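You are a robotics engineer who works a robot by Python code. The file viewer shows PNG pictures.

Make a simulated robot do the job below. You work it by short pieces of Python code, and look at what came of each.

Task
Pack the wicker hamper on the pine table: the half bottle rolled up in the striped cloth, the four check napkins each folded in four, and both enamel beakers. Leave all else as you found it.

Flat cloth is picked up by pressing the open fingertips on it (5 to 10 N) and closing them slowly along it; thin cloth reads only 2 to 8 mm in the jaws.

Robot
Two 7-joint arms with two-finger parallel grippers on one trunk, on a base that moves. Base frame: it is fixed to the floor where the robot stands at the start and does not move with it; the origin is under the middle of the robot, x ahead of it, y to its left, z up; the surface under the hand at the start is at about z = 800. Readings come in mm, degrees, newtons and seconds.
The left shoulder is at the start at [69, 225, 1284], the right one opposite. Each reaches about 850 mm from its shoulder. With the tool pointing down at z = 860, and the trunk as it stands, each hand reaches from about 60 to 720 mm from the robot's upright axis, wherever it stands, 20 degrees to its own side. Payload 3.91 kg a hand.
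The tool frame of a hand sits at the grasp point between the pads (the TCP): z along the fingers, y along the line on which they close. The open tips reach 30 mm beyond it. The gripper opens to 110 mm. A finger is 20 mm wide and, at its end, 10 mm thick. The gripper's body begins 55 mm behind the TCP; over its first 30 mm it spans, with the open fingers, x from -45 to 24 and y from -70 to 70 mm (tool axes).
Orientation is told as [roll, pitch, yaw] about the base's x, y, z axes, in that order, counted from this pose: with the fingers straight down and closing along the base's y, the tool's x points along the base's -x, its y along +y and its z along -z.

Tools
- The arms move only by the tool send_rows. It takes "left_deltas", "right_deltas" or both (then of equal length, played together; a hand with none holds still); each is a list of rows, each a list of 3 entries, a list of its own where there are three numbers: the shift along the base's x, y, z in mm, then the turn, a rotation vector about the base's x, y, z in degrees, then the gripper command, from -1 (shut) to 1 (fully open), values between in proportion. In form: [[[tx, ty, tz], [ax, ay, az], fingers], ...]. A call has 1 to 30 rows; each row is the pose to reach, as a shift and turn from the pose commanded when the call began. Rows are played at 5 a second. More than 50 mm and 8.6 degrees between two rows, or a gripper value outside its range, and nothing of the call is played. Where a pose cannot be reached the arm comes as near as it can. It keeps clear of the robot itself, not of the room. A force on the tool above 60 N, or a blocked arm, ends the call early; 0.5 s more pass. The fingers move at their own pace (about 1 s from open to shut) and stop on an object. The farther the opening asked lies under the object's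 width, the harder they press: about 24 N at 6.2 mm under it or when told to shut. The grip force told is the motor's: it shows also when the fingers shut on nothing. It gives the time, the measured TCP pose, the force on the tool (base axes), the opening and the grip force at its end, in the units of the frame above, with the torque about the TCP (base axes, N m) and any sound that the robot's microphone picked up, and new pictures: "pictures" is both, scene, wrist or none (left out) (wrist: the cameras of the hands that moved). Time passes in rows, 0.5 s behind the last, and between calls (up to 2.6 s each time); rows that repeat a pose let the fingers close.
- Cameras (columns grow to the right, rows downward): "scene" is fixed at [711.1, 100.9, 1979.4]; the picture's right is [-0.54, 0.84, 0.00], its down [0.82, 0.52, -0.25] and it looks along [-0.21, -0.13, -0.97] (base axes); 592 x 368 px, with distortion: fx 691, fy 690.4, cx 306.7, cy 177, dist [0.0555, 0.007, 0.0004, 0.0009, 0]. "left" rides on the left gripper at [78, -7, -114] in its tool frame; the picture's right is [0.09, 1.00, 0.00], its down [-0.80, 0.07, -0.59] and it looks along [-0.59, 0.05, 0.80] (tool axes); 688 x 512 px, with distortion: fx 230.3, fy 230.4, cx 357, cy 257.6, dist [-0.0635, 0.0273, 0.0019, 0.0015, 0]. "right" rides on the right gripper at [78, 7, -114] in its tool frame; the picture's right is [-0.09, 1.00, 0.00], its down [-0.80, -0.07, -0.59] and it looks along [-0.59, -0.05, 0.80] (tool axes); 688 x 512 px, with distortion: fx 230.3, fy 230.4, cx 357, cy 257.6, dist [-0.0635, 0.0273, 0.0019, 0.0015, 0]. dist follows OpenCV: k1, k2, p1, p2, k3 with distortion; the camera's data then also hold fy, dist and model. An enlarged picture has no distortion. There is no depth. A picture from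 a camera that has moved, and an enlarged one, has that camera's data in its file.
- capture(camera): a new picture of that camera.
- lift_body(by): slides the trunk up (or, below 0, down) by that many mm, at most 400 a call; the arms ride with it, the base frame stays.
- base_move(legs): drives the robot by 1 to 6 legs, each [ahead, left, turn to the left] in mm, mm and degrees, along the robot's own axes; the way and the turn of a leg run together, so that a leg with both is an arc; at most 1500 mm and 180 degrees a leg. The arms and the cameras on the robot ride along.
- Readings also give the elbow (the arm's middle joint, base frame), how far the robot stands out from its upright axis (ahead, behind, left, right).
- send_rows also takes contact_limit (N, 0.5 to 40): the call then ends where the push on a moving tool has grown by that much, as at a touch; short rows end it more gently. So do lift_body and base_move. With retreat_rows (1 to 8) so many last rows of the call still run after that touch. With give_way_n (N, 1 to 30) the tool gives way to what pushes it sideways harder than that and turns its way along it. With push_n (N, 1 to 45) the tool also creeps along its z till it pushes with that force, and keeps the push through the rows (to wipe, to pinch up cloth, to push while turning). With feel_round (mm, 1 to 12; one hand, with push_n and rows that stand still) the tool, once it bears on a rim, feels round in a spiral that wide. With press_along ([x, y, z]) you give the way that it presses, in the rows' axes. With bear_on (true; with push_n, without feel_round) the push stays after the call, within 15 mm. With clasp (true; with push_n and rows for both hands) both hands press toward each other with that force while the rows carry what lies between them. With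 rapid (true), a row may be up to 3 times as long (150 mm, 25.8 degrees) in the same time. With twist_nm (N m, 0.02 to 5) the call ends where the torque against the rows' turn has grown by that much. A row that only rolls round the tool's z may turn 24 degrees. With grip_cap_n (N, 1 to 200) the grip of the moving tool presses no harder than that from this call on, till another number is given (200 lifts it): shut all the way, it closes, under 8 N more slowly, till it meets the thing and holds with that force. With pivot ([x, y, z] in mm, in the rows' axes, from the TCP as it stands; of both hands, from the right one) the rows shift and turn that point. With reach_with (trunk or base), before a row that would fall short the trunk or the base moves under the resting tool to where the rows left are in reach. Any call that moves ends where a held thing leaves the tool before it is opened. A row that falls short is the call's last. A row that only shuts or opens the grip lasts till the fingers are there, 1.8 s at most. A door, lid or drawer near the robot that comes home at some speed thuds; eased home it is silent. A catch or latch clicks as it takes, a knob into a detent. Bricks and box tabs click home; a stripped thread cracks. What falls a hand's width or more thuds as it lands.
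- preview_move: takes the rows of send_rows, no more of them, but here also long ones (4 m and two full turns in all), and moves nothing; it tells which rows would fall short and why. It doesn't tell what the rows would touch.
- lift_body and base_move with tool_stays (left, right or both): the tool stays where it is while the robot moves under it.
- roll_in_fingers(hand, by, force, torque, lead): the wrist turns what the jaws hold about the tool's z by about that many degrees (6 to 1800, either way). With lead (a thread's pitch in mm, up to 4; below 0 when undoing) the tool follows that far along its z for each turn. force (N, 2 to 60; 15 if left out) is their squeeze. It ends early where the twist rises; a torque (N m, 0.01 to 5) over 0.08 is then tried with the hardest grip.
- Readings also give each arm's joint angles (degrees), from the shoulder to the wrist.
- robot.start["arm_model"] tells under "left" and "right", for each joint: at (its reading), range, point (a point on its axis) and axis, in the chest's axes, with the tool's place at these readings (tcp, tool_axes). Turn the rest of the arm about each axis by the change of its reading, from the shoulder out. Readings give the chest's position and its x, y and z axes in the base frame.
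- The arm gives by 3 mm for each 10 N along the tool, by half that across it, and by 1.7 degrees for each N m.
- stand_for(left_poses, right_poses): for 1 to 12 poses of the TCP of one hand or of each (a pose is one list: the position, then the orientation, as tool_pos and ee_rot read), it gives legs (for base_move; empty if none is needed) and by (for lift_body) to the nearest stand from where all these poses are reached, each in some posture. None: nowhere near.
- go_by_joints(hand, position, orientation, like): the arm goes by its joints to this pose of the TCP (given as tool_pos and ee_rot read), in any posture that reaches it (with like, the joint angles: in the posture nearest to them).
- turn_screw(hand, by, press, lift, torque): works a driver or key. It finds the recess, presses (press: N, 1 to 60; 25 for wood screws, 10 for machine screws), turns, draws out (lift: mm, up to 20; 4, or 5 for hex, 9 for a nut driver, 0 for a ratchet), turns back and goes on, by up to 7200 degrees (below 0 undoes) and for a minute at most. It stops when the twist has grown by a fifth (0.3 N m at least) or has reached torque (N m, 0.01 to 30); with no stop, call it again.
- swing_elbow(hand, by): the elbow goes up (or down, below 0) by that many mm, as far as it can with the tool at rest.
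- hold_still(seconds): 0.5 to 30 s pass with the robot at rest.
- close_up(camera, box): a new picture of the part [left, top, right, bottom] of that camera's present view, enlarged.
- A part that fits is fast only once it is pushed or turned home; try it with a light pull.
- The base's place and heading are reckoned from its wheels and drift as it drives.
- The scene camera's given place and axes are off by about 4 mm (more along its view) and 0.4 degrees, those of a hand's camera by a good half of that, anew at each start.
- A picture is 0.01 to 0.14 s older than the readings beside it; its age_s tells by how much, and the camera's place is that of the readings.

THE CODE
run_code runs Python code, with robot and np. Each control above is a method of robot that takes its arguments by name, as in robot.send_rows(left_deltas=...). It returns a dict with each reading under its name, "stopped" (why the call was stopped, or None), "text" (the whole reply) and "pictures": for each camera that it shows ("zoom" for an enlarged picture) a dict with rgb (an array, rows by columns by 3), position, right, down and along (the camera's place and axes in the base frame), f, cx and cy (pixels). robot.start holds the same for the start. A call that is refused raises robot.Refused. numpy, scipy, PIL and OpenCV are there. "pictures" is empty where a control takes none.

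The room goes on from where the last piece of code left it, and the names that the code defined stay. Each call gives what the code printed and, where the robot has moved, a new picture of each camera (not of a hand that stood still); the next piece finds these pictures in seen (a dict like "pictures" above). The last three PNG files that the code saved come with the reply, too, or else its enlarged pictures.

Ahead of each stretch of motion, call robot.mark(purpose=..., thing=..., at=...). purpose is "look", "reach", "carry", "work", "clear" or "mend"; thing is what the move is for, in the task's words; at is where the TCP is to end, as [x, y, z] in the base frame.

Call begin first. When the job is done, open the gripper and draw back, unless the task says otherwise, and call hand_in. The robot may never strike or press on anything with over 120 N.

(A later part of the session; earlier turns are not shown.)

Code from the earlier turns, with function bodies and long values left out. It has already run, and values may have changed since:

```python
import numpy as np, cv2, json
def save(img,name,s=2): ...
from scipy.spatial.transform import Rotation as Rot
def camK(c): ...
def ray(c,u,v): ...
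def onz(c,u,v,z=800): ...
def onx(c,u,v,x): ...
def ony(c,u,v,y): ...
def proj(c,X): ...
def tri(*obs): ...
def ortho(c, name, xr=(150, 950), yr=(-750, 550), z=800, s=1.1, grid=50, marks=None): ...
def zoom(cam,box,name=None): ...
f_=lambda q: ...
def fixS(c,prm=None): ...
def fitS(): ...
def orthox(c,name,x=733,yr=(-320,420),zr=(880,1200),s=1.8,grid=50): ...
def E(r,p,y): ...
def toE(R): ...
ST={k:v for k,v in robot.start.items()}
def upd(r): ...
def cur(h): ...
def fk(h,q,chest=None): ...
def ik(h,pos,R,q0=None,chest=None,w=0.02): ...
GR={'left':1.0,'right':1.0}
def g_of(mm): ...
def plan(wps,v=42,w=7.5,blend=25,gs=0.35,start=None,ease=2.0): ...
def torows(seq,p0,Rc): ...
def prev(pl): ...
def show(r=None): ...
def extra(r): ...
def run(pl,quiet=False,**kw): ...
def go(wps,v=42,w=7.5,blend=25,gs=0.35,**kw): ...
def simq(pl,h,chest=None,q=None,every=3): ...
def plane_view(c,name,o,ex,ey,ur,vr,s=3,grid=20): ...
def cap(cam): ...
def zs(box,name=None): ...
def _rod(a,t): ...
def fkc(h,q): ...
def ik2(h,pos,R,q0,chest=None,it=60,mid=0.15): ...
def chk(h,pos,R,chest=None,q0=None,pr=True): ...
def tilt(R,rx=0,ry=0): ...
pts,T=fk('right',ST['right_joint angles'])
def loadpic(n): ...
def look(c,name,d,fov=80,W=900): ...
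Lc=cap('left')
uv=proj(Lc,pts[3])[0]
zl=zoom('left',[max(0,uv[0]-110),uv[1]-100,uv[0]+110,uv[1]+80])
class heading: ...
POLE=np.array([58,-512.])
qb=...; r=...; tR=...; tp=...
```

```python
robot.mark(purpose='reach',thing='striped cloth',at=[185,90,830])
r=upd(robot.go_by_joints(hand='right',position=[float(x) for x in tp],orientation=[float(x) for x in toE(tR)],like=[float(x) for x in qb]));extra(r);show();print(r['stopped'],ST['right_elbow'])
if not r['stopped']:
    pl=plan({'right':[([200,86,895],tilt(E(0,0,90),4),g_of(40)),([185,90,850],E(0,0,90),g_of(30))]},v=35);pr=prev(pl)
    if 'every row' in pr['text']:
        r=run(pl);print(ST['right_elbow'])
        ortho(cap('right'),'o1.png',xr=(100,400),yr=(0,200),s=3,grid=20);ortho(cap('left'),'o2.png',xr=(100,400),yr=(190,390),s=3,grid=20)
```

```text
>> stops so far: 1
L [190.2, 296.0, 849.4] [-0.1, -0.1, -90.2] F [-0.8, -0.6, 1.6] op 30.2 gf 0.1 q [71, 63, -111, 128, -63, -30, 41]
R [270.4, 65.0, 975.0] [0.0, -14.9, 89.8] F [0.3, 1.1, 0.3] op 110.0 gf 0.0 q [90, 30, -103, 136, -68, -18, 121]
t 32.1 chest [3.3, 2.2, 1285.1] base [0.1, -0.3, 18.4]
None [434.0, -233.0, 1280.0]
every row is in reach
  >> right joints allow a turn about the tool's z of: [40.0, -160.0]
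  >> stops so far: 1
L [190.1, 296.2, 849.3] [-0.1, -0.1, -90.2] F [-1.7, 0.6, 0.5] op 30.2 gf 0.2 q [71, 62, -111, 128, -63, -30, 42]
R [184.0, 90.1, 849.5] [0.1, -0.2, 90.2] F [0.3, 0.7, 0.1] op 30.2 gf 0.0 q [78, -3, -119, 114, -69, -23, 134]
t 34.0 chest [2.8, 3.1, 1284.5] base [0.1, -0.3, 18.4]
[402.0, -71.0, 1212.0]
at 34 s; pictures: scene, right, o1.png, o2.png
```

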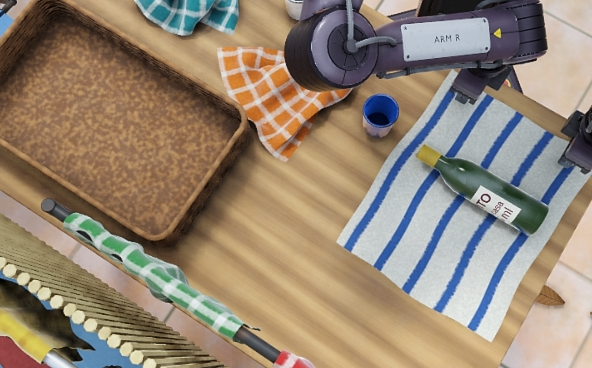

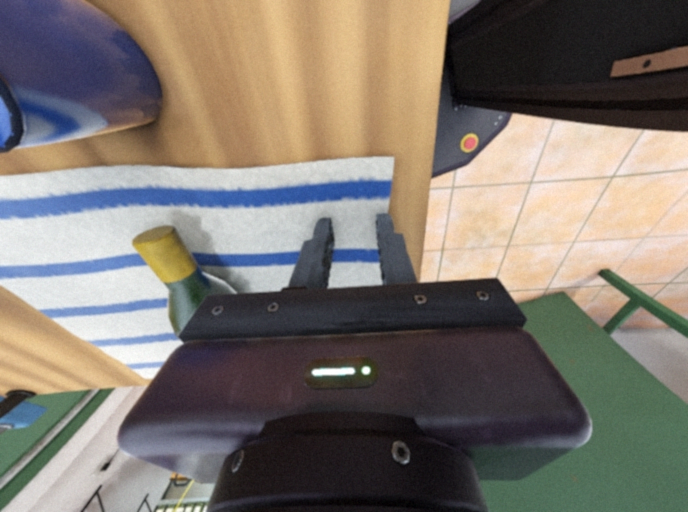

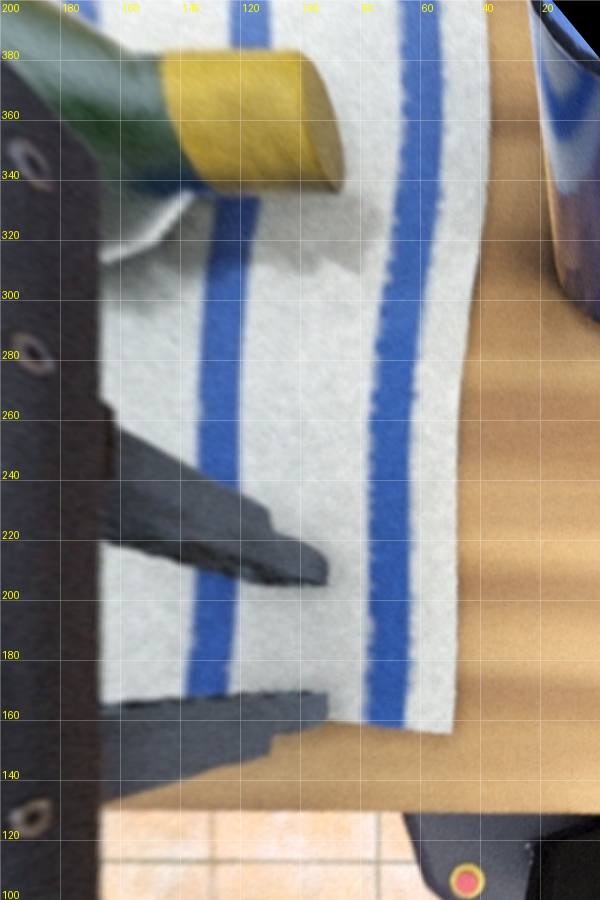

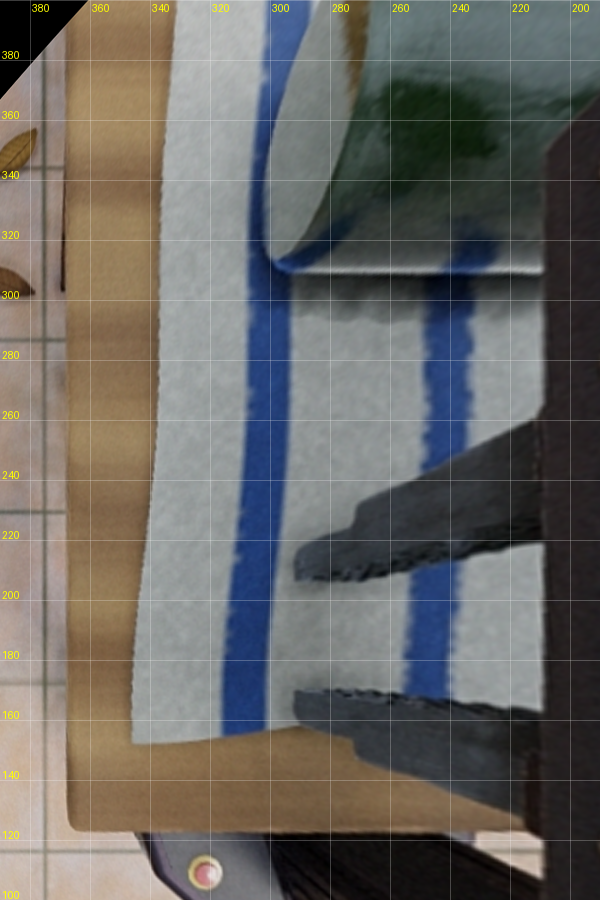

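```python
def pinch(hs,op0,anchor=None,force=7,nset=3,step=3.2,end=0,quiet=False):
    """anchor: {hand: unit vector toward the finger that stays put}"""
    n=int(np.ceil((op0-end)/step));pl={}
    for h in hs:
        p,Rc=cur(h);a=np.zeros(3) if not anchor or anchor.get(h) is None else np.array(anchor[h],float)
        seq=[(p,Rc,g_of(op0))]*nset
        for i in range(1,n+1):
            o=max(end,op0-step*i);sh=min(op0-4,max(0,step*(i-1)))/2
            seq.append((p+a*sh,Rc,g_of(o)))
        seq+=[(p+a*(op0-4)/2,Rc,-1)]*2
        pl[h]=seq
    return run(pl,push_n=force,quiet=quiet)
r=go({'left':[([188,295,832],E(0,0,-90),None)],'right':[([187,90,832],E(0,0,90),None)]},v=12)
r=pinch(['left','right'],30,{'left':[1,0,0],'right':[1,0,0]})
zl=zoom('left',[270,150,450,300],'z1.png');zr=zoom('right',[270,150,450,300],'z2.png')
```

```text
>> left joints allow a turn about the tool's z of: [220.0, -130.0]
  >> right joints allow a turn about the tool's z of: [50.0, -140.0]
  >> stops so far: 1
L [188.5, 294.3, 832.9] [0.0, 0.0, -89.8] F [-0.5, 0.0, 1.9] op 30.2 gf 0.0 q [68, 61, -112, 126, -60, -31, 40]
R [187.4, 90.1, 832.7] [0.0, 0.2, 90.1] F [0.4, -1.2, 0.1] op 30.2 gf 0.0 q [76, -3, -120, 111, -67, -24, 131]
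t 35.7 chest [2.9, 3.1, 1284.5] base [0.1, -0.3, 18.4]
  >> left_mean force: [0.7, -1.25, 6.82]
  >> right_mean force: [-1.57, 0.61, 6.62]
  >> left joints allow a turn about the tool's z of: [220.0, -130.0]
  >> right joints allow a turn about the tool's z of: [50.0, -150.0]
  >> stops so far: 1
L [201.2, 293.4, 831.3] [-0.2, 0.1, -89.9] F [-2.2, 0.0, 10.1] op 0.0 gf 1.8 q [69, 59, -111, 123, -62, -30, 40]
R [198.5, 90.1, 830.9] [0.1, -0.1, 90.0] F [-1.6, 0.7, 6.3] op 2.2 gf 16.7 q [77, -1, -120, 111, -66, -23, 129]
t 44.1 chest [1.9, 2.5, 1284.6] base [0.1, -0.3, 18.4]
at 44 s; pictures: scene, right, left, z1.png, z2.png
```

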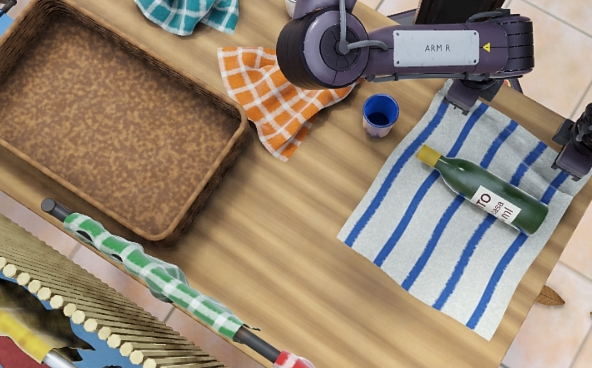

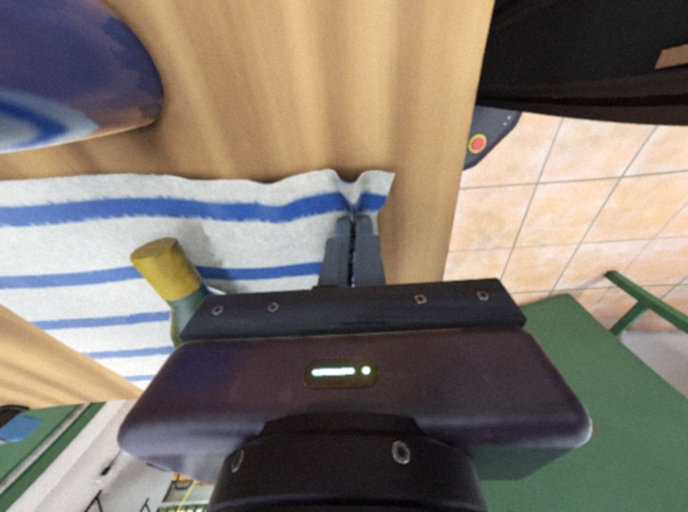

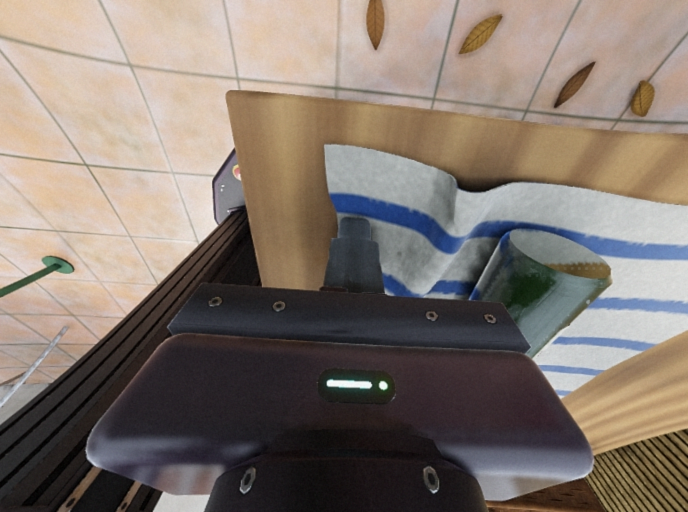

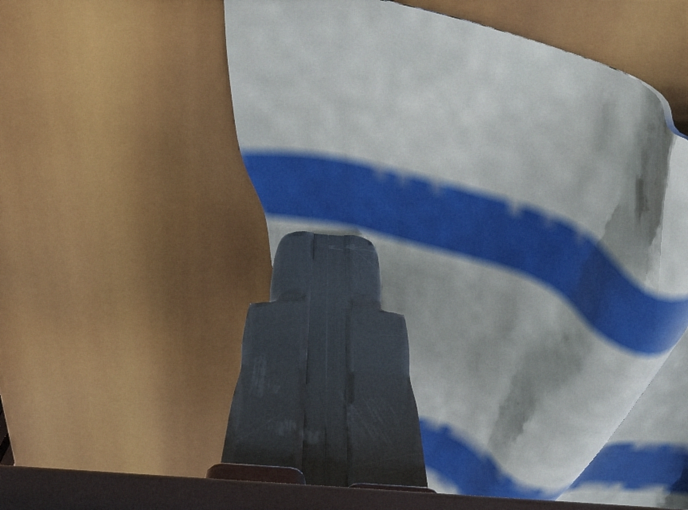

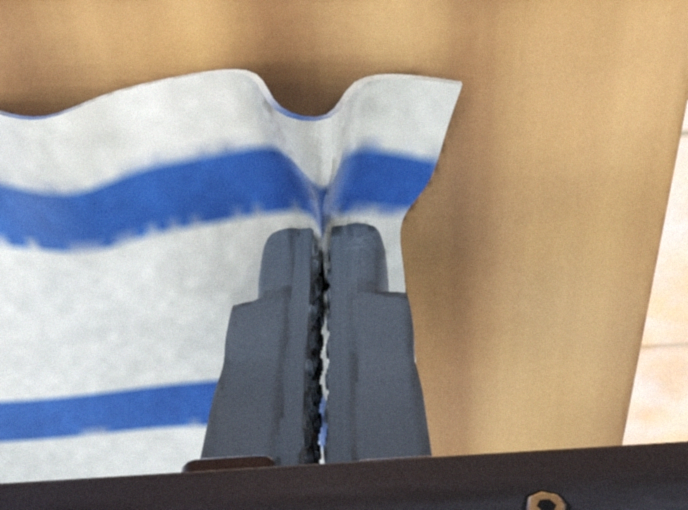

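```python
Lc=cap('left');Sc=cap('scene')
ortho(Lc,'o1.png',xr=(100,400),yr=(190,390),s=3,grid=20,z=801)
ortho(zs([400,50,592,260]),'o2.png',xr=(100,400),yr=(0,390),s=2.5,grid=20,z=801);
```

```text
at 44 s; pictures: o1.png, o2.png
```

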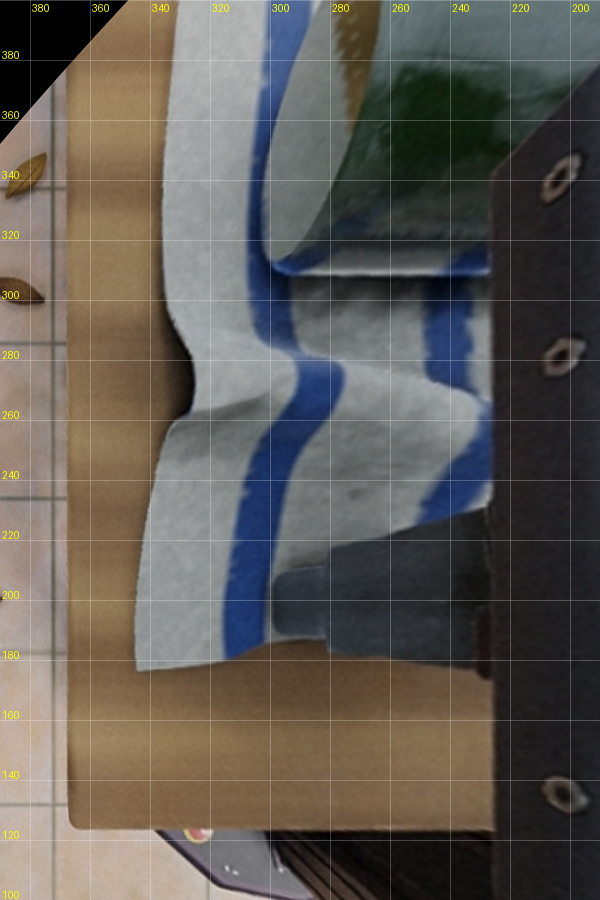

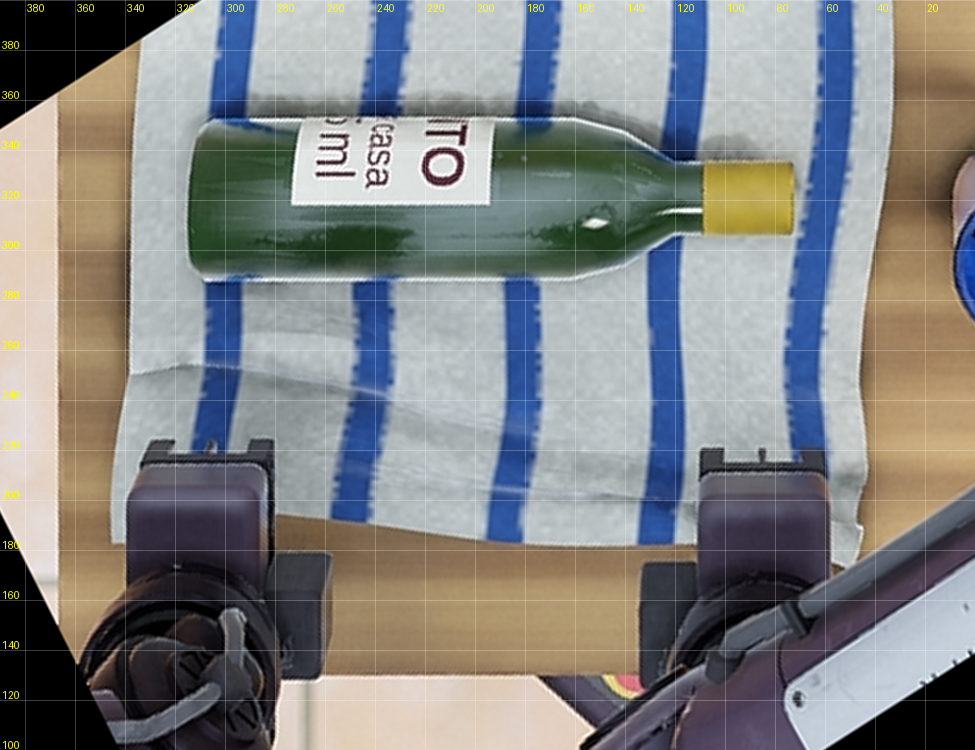

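```python
robot.mark(purpose='mend',thing='striped cloth',at=[224,295,831])
r=go({'left':[([203,294,848],E(0,0,-90),g_of(4)),([224,295,850],E(0,0,-90),g_of(46)),([224,295,850],E(0,0,-90),g_of(46)),([224,295,833],E(0,0,-90),g_of(46))]},v=12,blend=4,gs=0.25,quiet=True)
r=pinch(['left'],46,None,force=8,step=4)
zl=zoom('left',[270,150,450,300],'z1.png')
```

```text
>> left joints allow a turn about the tool's z of: [220.0, -130.0]
  >> stops so far: 1
  >> left_mean force: [-1.71, 1.8, 7.84]
  >> right_mean force: [-1.62, 0.25, 6.71]
  >> left joints allow a turn about the tool's z of: [220.0, -130.0]
  >> stops so far: 1
L [224.7, 295.2, 831.1] [0.3, -0.4, -90.0] F [-1.9, 1.9, 9.8] op 8.2 gf 12.4 q [68, 57, -108, 120, -62, -28, 40]
R [198.5, 90.1, 830.9] [0.1, -0.1, 90.0] F [-1.7, 0.4, 6.0] op 2.2 gf 17.1 q [77, -1, -120, 111, -66, -23, 129]
t 60.0 chest [2.0, 2.3, 1284.6] base [0.1, -0.3, 18.4]
at 60 s; pictures: scene, left, z1.png
```

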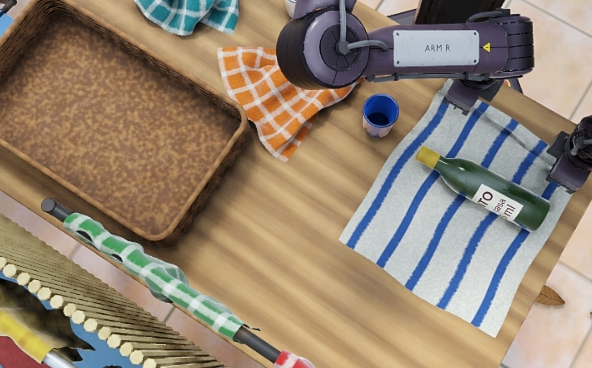

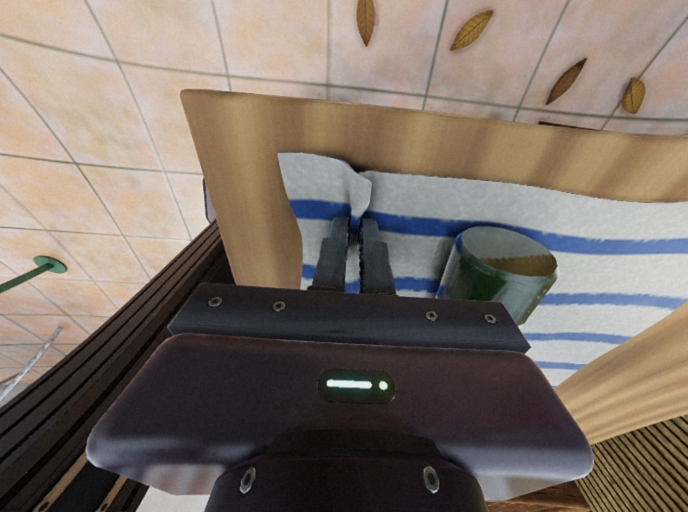

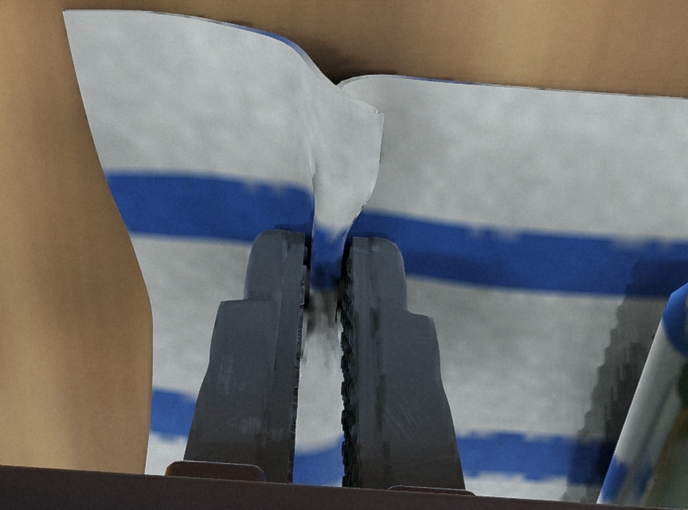

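```python
Lc=cap('left')
ortho(Lc,'o1.png',xr=(100,400),yr=(190,390),s=3,grid=20,z=801)
ortho(zs([330,50,592,350]),'o2.png',xr=(100,580),yr=(0,390),s=2,grid=20,z=801);
```

```text
at 60 s; pictures: o1.png, o2.png
```

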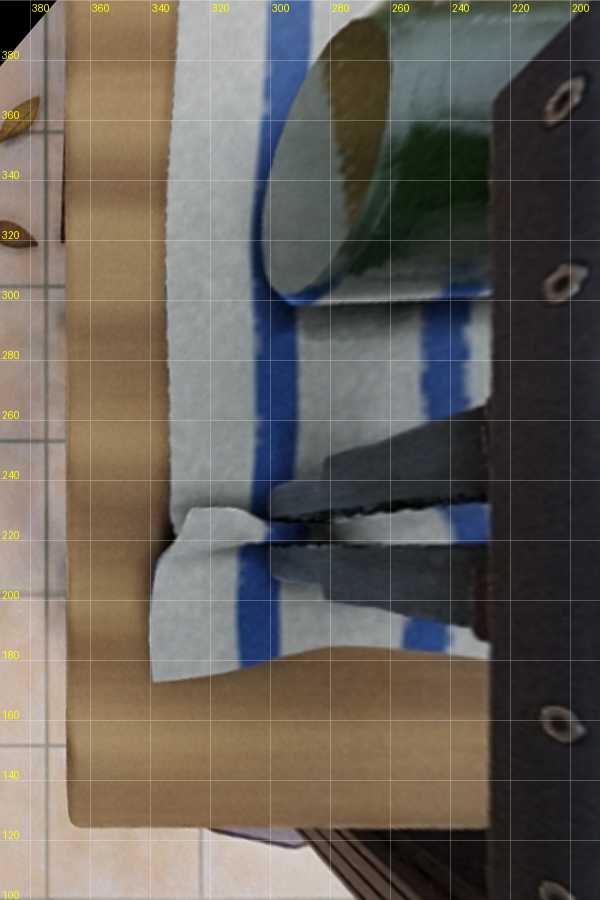

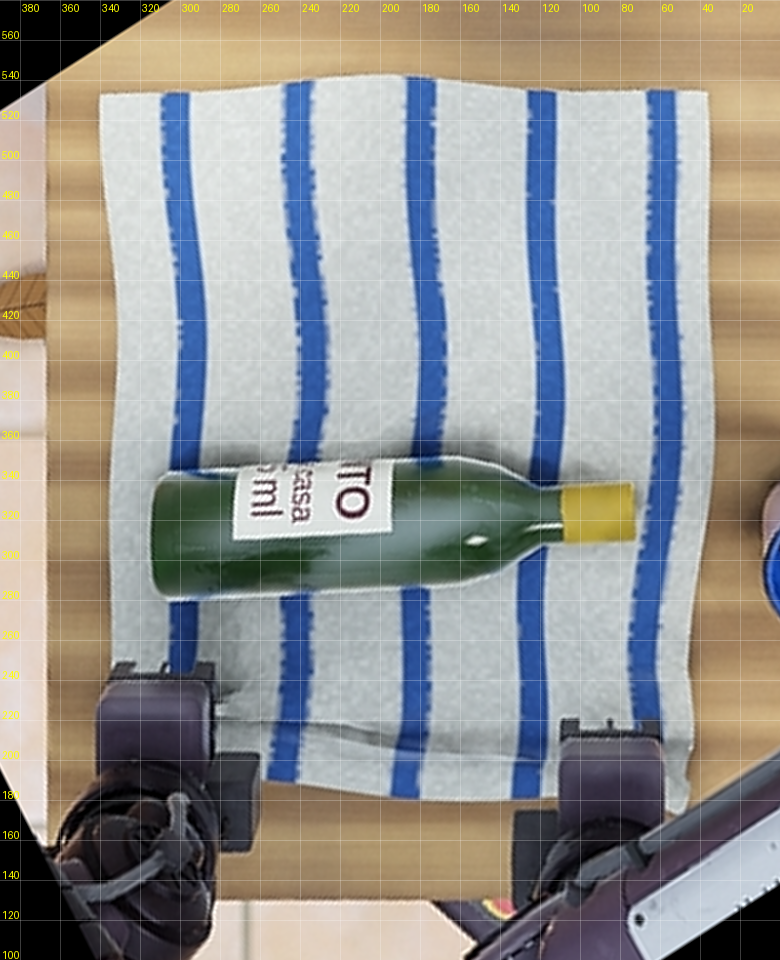

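```python
def tipw(p,R,g=None): return (np.array(p,float)-30*R.as_matrix()[:,2],R,g)
RL=E(0,0,-90);RR=E(0,0,90)
wl=[tipw([229,295,825],RL),tipw([250,295,856],RL),tipw([286,294,874],RL),tipw([318,293,879],tilt(RL,0,5)),tipw([354,293,875],tilt(RL,0,12)),tipw([392,293,858],tilt(RL,0,20))]
wr=[tipw([203,91,835],RR),tipw([233,92,882],RR),tipw([297,94,908],RR),tipw([348,95,898],tilt(RR,0,5)),tipw([392,95,874],tilt(RR,0,12)),tipw([425,95,842],tilt(RR,0,20))]
pl=plan({'left':wl,'right':wr},v=17,blend=8);print(len(pl['left']));pr=prev(pl)
if 'every row' in pr['text']:
    robot.mark(purpose='work',thing='striped cloth',at=[float(x) for x in wl[-1][0]])
    r=run(pl)
```

```text
21
every row is in reach
  >> left joints allow a turn about the tool's z of: [220.0, -140.0]
  >> right joints allow a turn about the tool's z of: [100.0, -270.0]
  >> stops so far: 1
L [402.1, 293.2, 883.0] [-19.8, 0.3, -90.0] F [0.9, 0.8, -0.9] op 7.5 gf 10.1 q [92, 16, -125, 72, -74, 23, 37]
R [437.6, 94.4, 867.5] [19.7, 0.0, 90.1] F [-0.1, -2.0, 0.4] op 2.2 gf 15.6 q [86, 13, -117, 76, -65, 22, 82]
t 65.3 chest [5.7, 2.2, 1284.5] base [0.1, -0.3, 18.4]
at 65 s; pictures: scene, right, left
```

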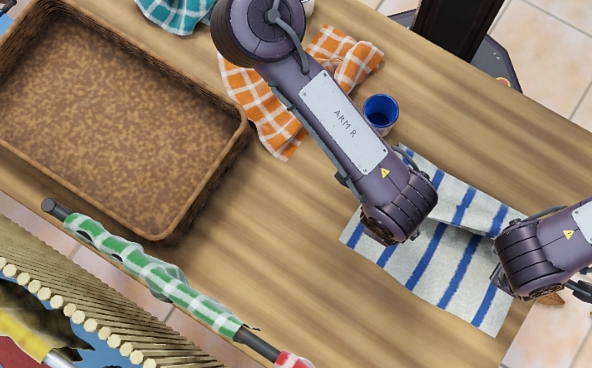

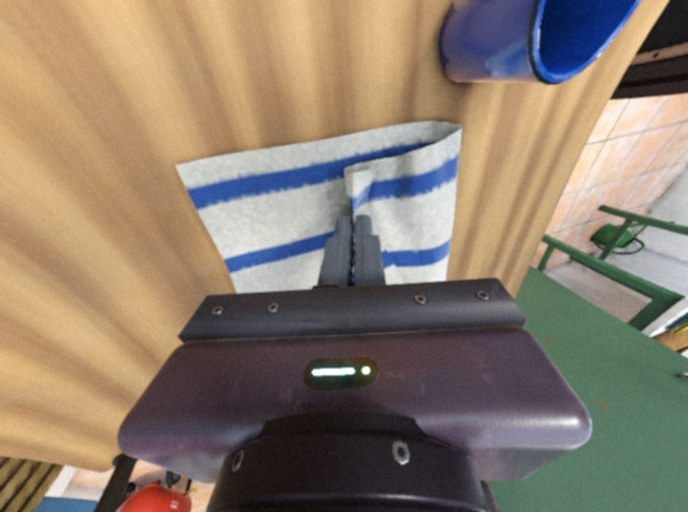

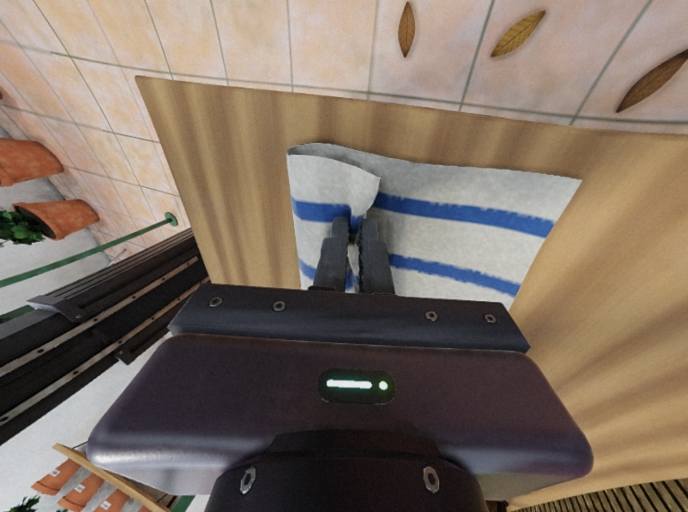

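```python
zl=zoom('left',[250,120,460,300],'z1.png');zr=zoom('right',[290,100,500,300],'z2.png')
ortho(zs([330,100,592,350]),'o2.png',xr=(220,580),yr=(0,390),s=2.4,grid=20,z=830);
```

```text
at 65 s; pictures: z1.png, z2.png, o2.png
```

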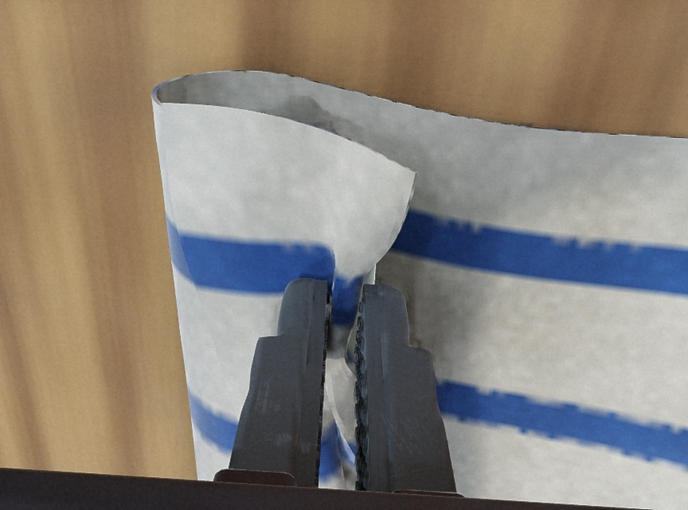

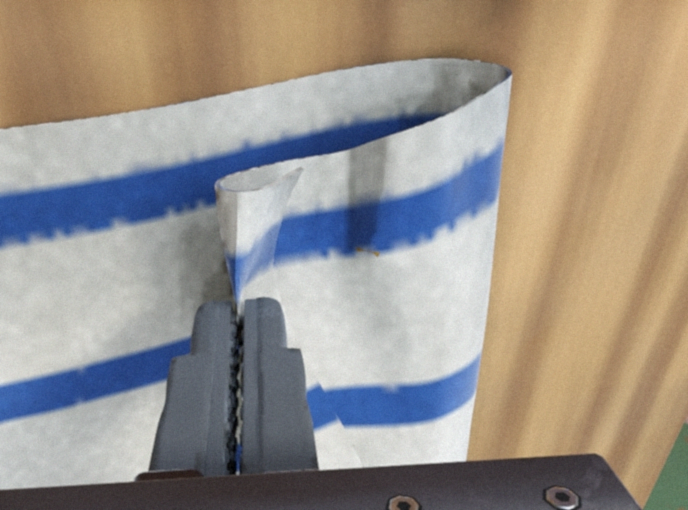

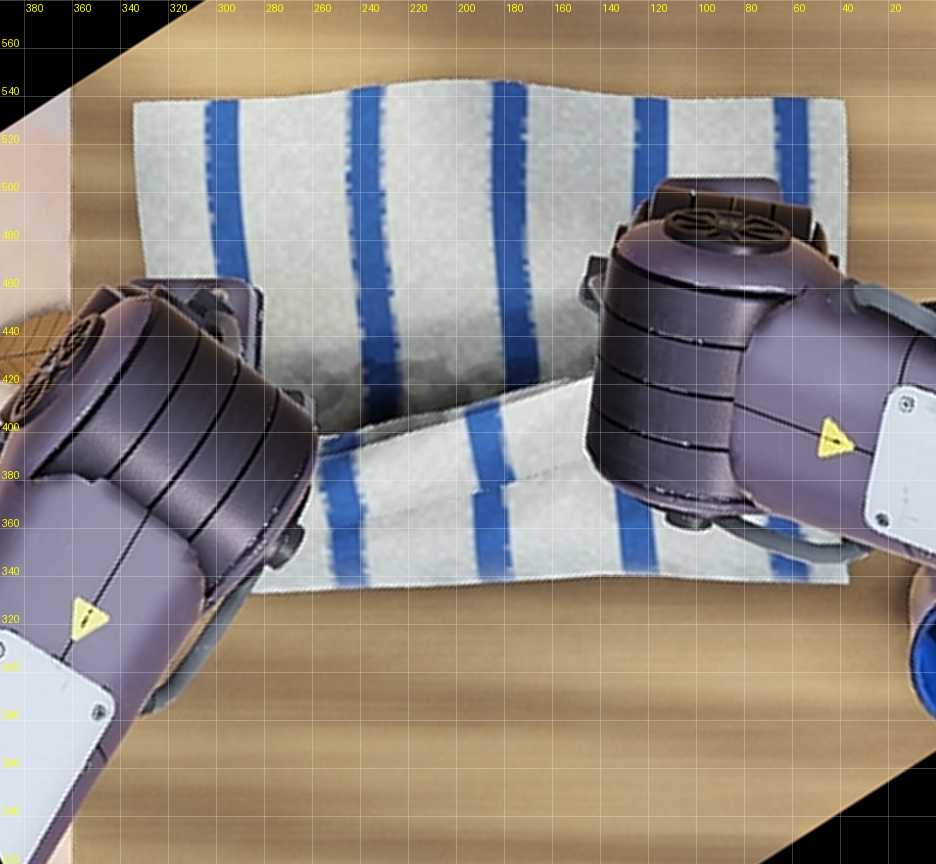

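```python
robot.mark(purpose='clear',thing='striped cloth',at=[460,10,970])
pL,RL1=cur('left');pR,RR1=cur('right')
r=go({'left':[(pL+[8,0,1],None,g_of(24)),(pL+[16,0,4],None,g_of(40)),(pL+[26,0,32],None,g_of(44))],
      'right':[(pR+[8,0,0],None,g_of(20)),(pR+[16,0,3],None,g_of(36)),(pR+[26,0,34],None,g_of(40))]},v=12,gs=0.12,blend=3,quiet=True)
robot.mark(purpose='reach',thing='half bottle in the striped cloth',at=[340,232,895])
pl=plan({'left':[([415,285,945],tilt(E(0,0,-110),0,10),g_of(55)),([350,235,940],E(0,0,-180),g_of(78))],'right':[([466,75,945],tilt(RR,0,12),g_of(55)),([470,0,975],tilt(RR,8,-5),g_of(100))]})
pr=prev(pl)
if 'every row' in pr['text']:
    r=run(pl)
    zl=zoom('left',[170,100,540,300],'z1.png')
    ortho(zs([330,100,592,350]),'o2.png',xr=(220,580),yr=(0,390),s=2.4,grid=20,z=830);
```

```text
>> left joints allow a turn about the tool's z of: [220.0, -140.0]
  >> right joints allow a turn about the tool's z of: [100.0, -270.0]
  >> stops so far: 1
every row is in reach
  >> left joints allow a turn about the tool's z of: [150.0, -200.0]
  >> right joints allow a turn about the tool's z of: [90.0, -270.0]
  >> stops so far: 1
L [349.5, 234.9, 940.4] [-0.2, 0.3, 180.0] F [0.3, -0.2, -0.6] op 77.3 gf 0.0 q [108, 27, -128, 114, -57, 3, -26]
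R [469.2, -0.2, 975.1] [-5.0, -7.9, 90.5] F [0.6, 0.1, 0.4] op 98.2 gf 0.2 q [103, 44, -115, 115, -64, -3, 87]
t 72.3 chest [5.0, 1.0, 1284.2] base [0.1, -0.3, 18.4]
at 72 s; pictures: scene, right, left, z1.png, o2.png
```

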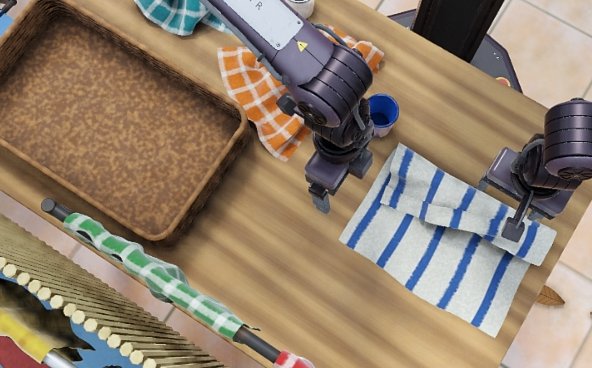

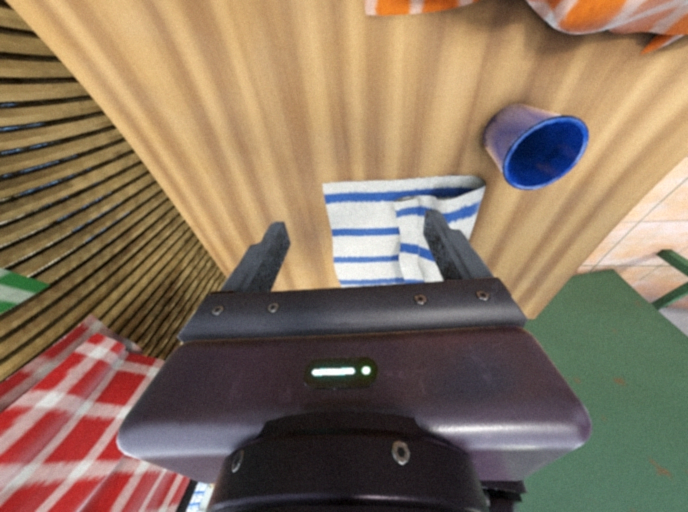

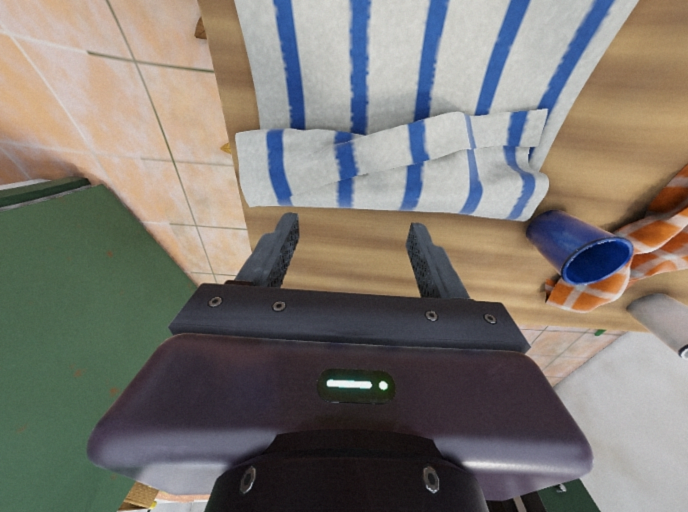

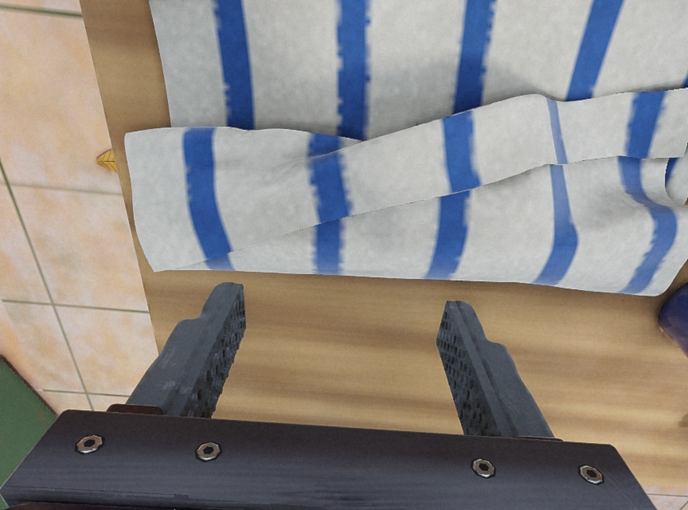

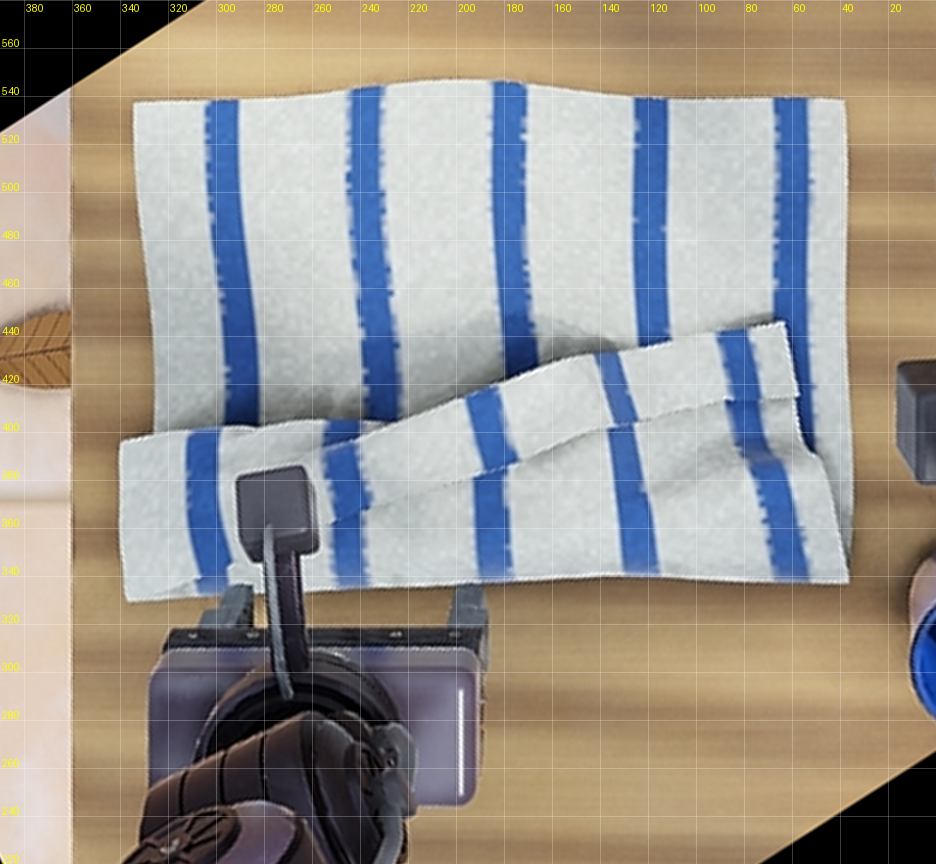

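```python
RB=E(0,0,180)
def stroke_path(xc,r_=33.5,a0=38,a1=36,fl=18):
    pts_=[];x=xc
    for ph in np.linspace(-a0,0,20): pts_.append((xc+r_*np.radians(ph+a0)+r_*np.sin(np.radians(ph))-fl/2,800+r_+r_*np.cos(np.radians(ph))))
    x1=xc+r_*np.radians(a0)+fl
    for ph in np.linspace(0,a1,20): pts_.append((x1+r_*np.radians(ph)+r_*np.sin(np.radians(ph))+fl/2,800+r_+r_*np.cos(np.radians(ph))))
    return np.array(pts_),x1+r_*np.radians(a1)
def stroke(h,xc,y,R,r_=33.5,a0=38,a1=36,n=13,via=None,force=6):
    pp,xe=stroke_path(xc,r_,a0,a1)
    st=tipw([pp[0,0],y,pp[0,1]+3],R)
    go({h:(via or [])+[(st[0]+[0,0,18],R,None),st]},v=30,blend=8,quiet=True)
    p,Rc=cur(h);g=GR[h]
    s=np.linspace(0,1,n+1)[1:];s=0.65*s+0.35*(1-np.cos(np.pi*s))/2
    xs=pp[0,0]+s*(pp[-1,0]-pp[0,0]);zs_=np.interp(xs,pp[:,0],pp[:,1])
    seq=[(p+[0,0,-2],Rc,g)]*3+[(p+[x-pp[0,0],0,z-pp[0,1]-2],Rc,g) for x,z in zip(xs,zs_)]
    r=run({h:seq},push_n=force);print('expected axis',xe)
    return xe
robot.mark(purpose='work',thing='half bottle in the striped cloth',at=[456,231,890])
xe=stroke('left',364,231,RB)
zl=zoom('left',[170,100,540,300],'z1.png')
ortho(zs([330,100,592,350]),'o2.png',xr=(300,620),yr=(0,390),s=2.4,grid=20,z=833);
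```

```text
>> left joints allow a turn about the tool's z of: [150.0, -210.0]
  >> stops so far: 1
  >> left joints allow a turn about the tool's z of: [140.0, -230.0]
  >> stops so far: 1
L [454.0, 231.1, 873.9] [0.1, -0.3, 180.0] F [-1.7, 2.0, 0.2] op 77.3 gf 0.0 q [93, 14, -124, 82, -57, 8, -40]
R [469.3, 0.1, 975.1] [-5.0, -7.9, 90.5] F [0.5, 1.6, -0.1] op 98.2 gf 0.1 q [104, 44, -116, 115, -63, -3, 88]
t 77.2 chest [5.8, 0.9, 1284.7] base [0.2, -0.3, 18.4]
expected axis 425.26671215693943
at 77 s; pictures: scene, left, z1.png, o2.png
```

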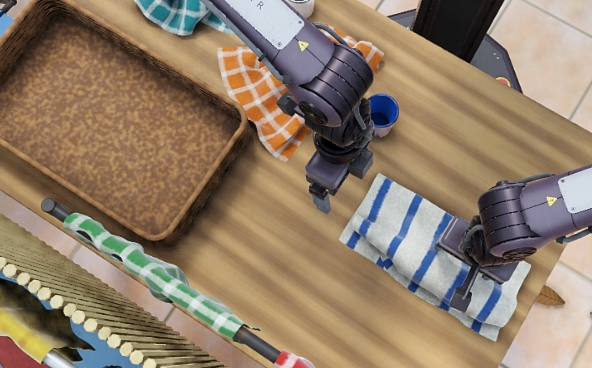

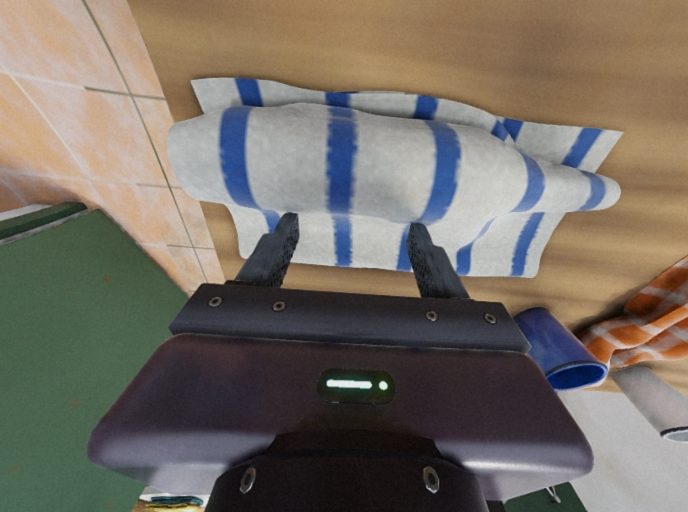

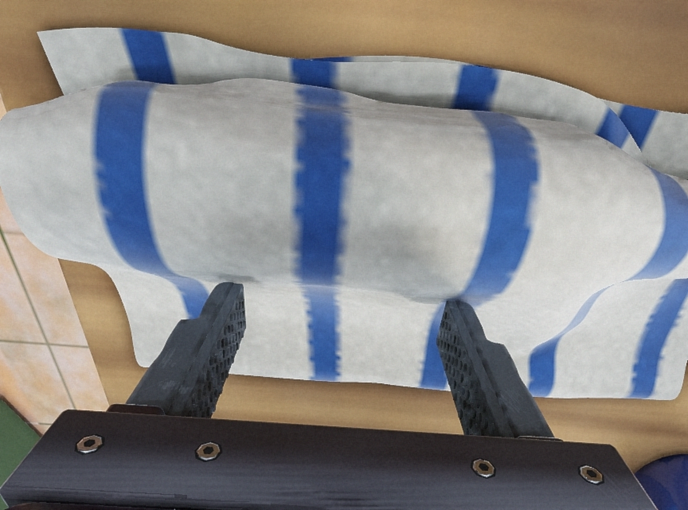

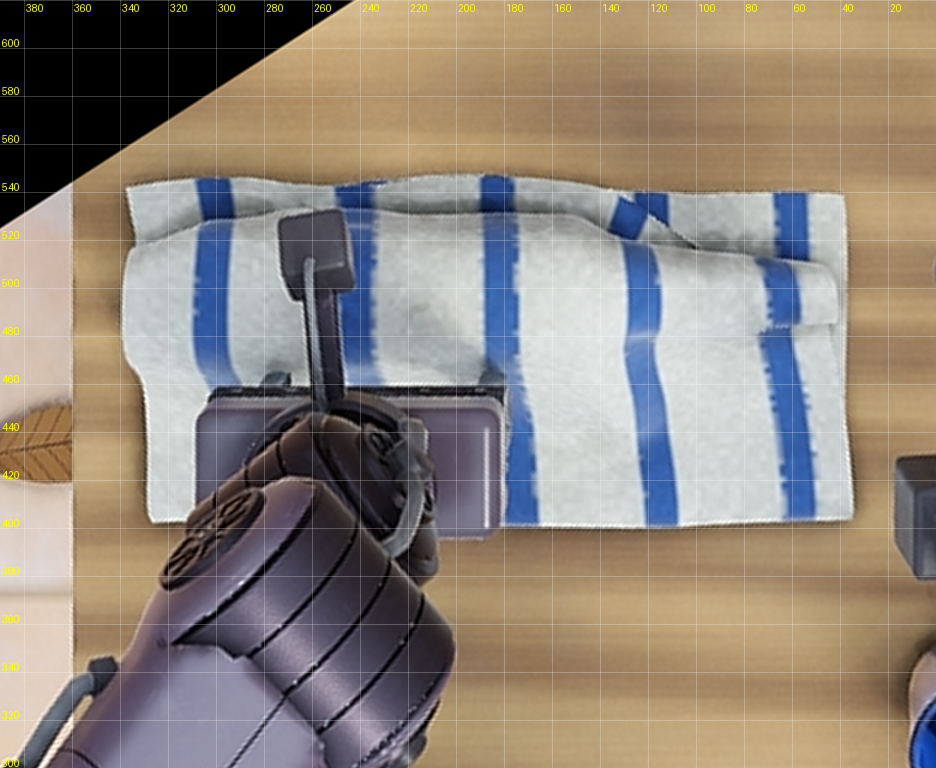

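```python
robot.mark(purpose='mend',thing='half bottle in the striped cloth',at=[494,215,842])
RL=E(0,0,-90)
pl=plan({'left':[([452,231,905],E(0,0,-172),g_of(85)),([480,219,918],E(0,0,-105),g_of(100)),([494,215,895],RL,g_of(100))]},blend=10)
pr=prev(pl)
if 'every row' in pr['text']:
    r=run(pl)
    zl=zoom('left',[200,80,520,300],'z1.png')
    ortho(cap('left'),'o2.png',xr=(380,600),yr=(160,390),s=3,grid=20,z=832);
```

```text
every row is in reach
  >> left joints allow a turn about the tool's z of: [230.0, -140.0]
  >> stops so far: 1
L [494.0, 215.5, 895.4] [0.0, 0.3, -90.0] F [0.0, -0.4, 1.0] op 98.5 gf 0.0 q [85, 11, -107, 68, -72, 2, 40]
R [469.2, -0.0, 975.1] [-5.0, -7.9, 90.5] F [-0.3, 0.7, -0.3] op 98.2 gf 0.0 q [104, 44, -116, 115, -63, -3, 88]
t 81.4 chest [5.8, 0.9, 1284.8] base [0.1, -0.3, 18.4]
at 81 s; pictures: scene, left, z1.png, o2.png
```

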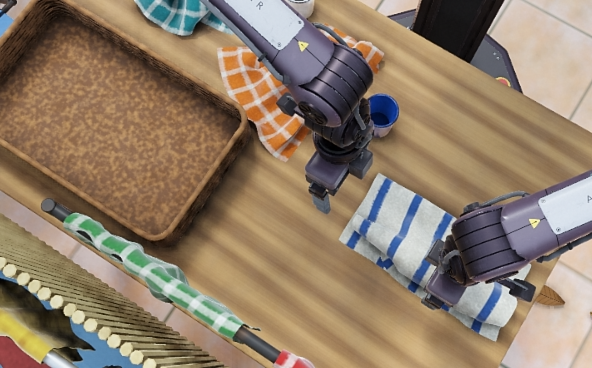

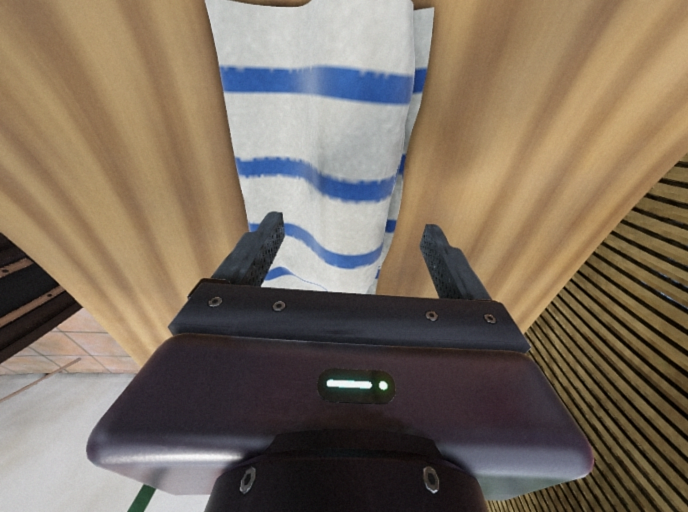

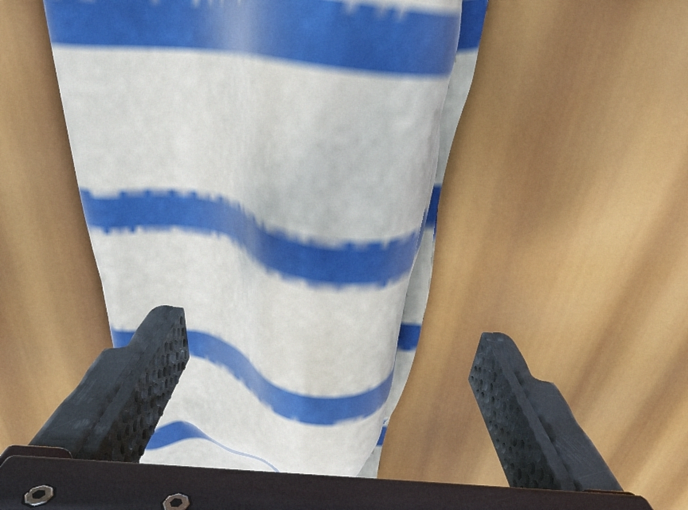

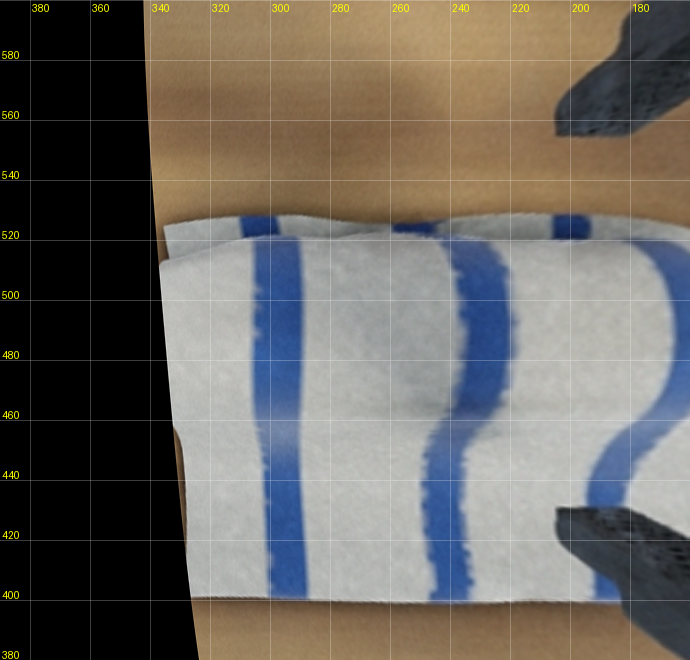

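```python
pg=np.array([491,215,843.])
pl=plan({'left':[(pg,RL,g_of(92))]},v=20)
pl['left']+=[(pg,RL,g_of(76)),(pg,RL,g_of(62)),(pg,RL,-1)]
r=run(pl)
print(ST['left_opening'])
if 58<ST['left_opening']<72:
    r=go({'left':[(pg+[-6,0,21],RL,-1),([380,215,864],RL,-1),([346,215,850],RL,-1)]},v=18,blend=8)
    ortho(zs([330,100,592,350]),'o2.png',xr=(270,590),yr=(0,390),s=2.4,grid=20,z=833);
    zl=zoom('left',[200,60,560,300],'z1.png')
```

```text
>> left_mean force: [-1.74, 0.11, 0.49]
  >> right_mean force: [-0.24, 0.73, -0.23]
  >> left joints allow a turn about the tool's z of: [230.0, -150.0]
  >> stops so far: 1
L [491.3, 215.1, 843.4] [-0.3, -0.1, -90.1] F [-2.5, 0.6, 0.6] op 61.5 gf 23.2 q [80, 9, -109, 62, -67, 0, 37]
R [469.3, -0.1, 975.1] [-5.0, -7.9, 90.5] F [-0.3, 0.7, -0.2] op 98.2 gf 0.0 q [104, 44, -116, 115, -63, -3, 88]
t 84.6 chest [5.8, 0.8, 1284.8] base [0.1, -0.3, 18.4]
61.5
  >> left joints allow a turn about the tool's z of: [240.0, -120.0]
  >> stops so far: 1
L [345.0, 215.4, 849.8] [0.1, 0.1, -90.1] F [-0.4, 0.4, -7.3] op 61.3 gf 23.4 q [79, 29, -110, 103, -67, -15, 54]
R [469.3, 0.5, 975.1] [-5.0, -7.9, 90.5] F [-0.1, 0.6, -1.0] op 98.2 gf 0.0 q [104, 44, -116, 115, -63, -3, 88]
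t 87.2 chest [5.6, 1.5, 1283.4] base [0.1, -0.3, 18.4]
at 87 s; pictures: scene, left, o2.png, z1.png
```

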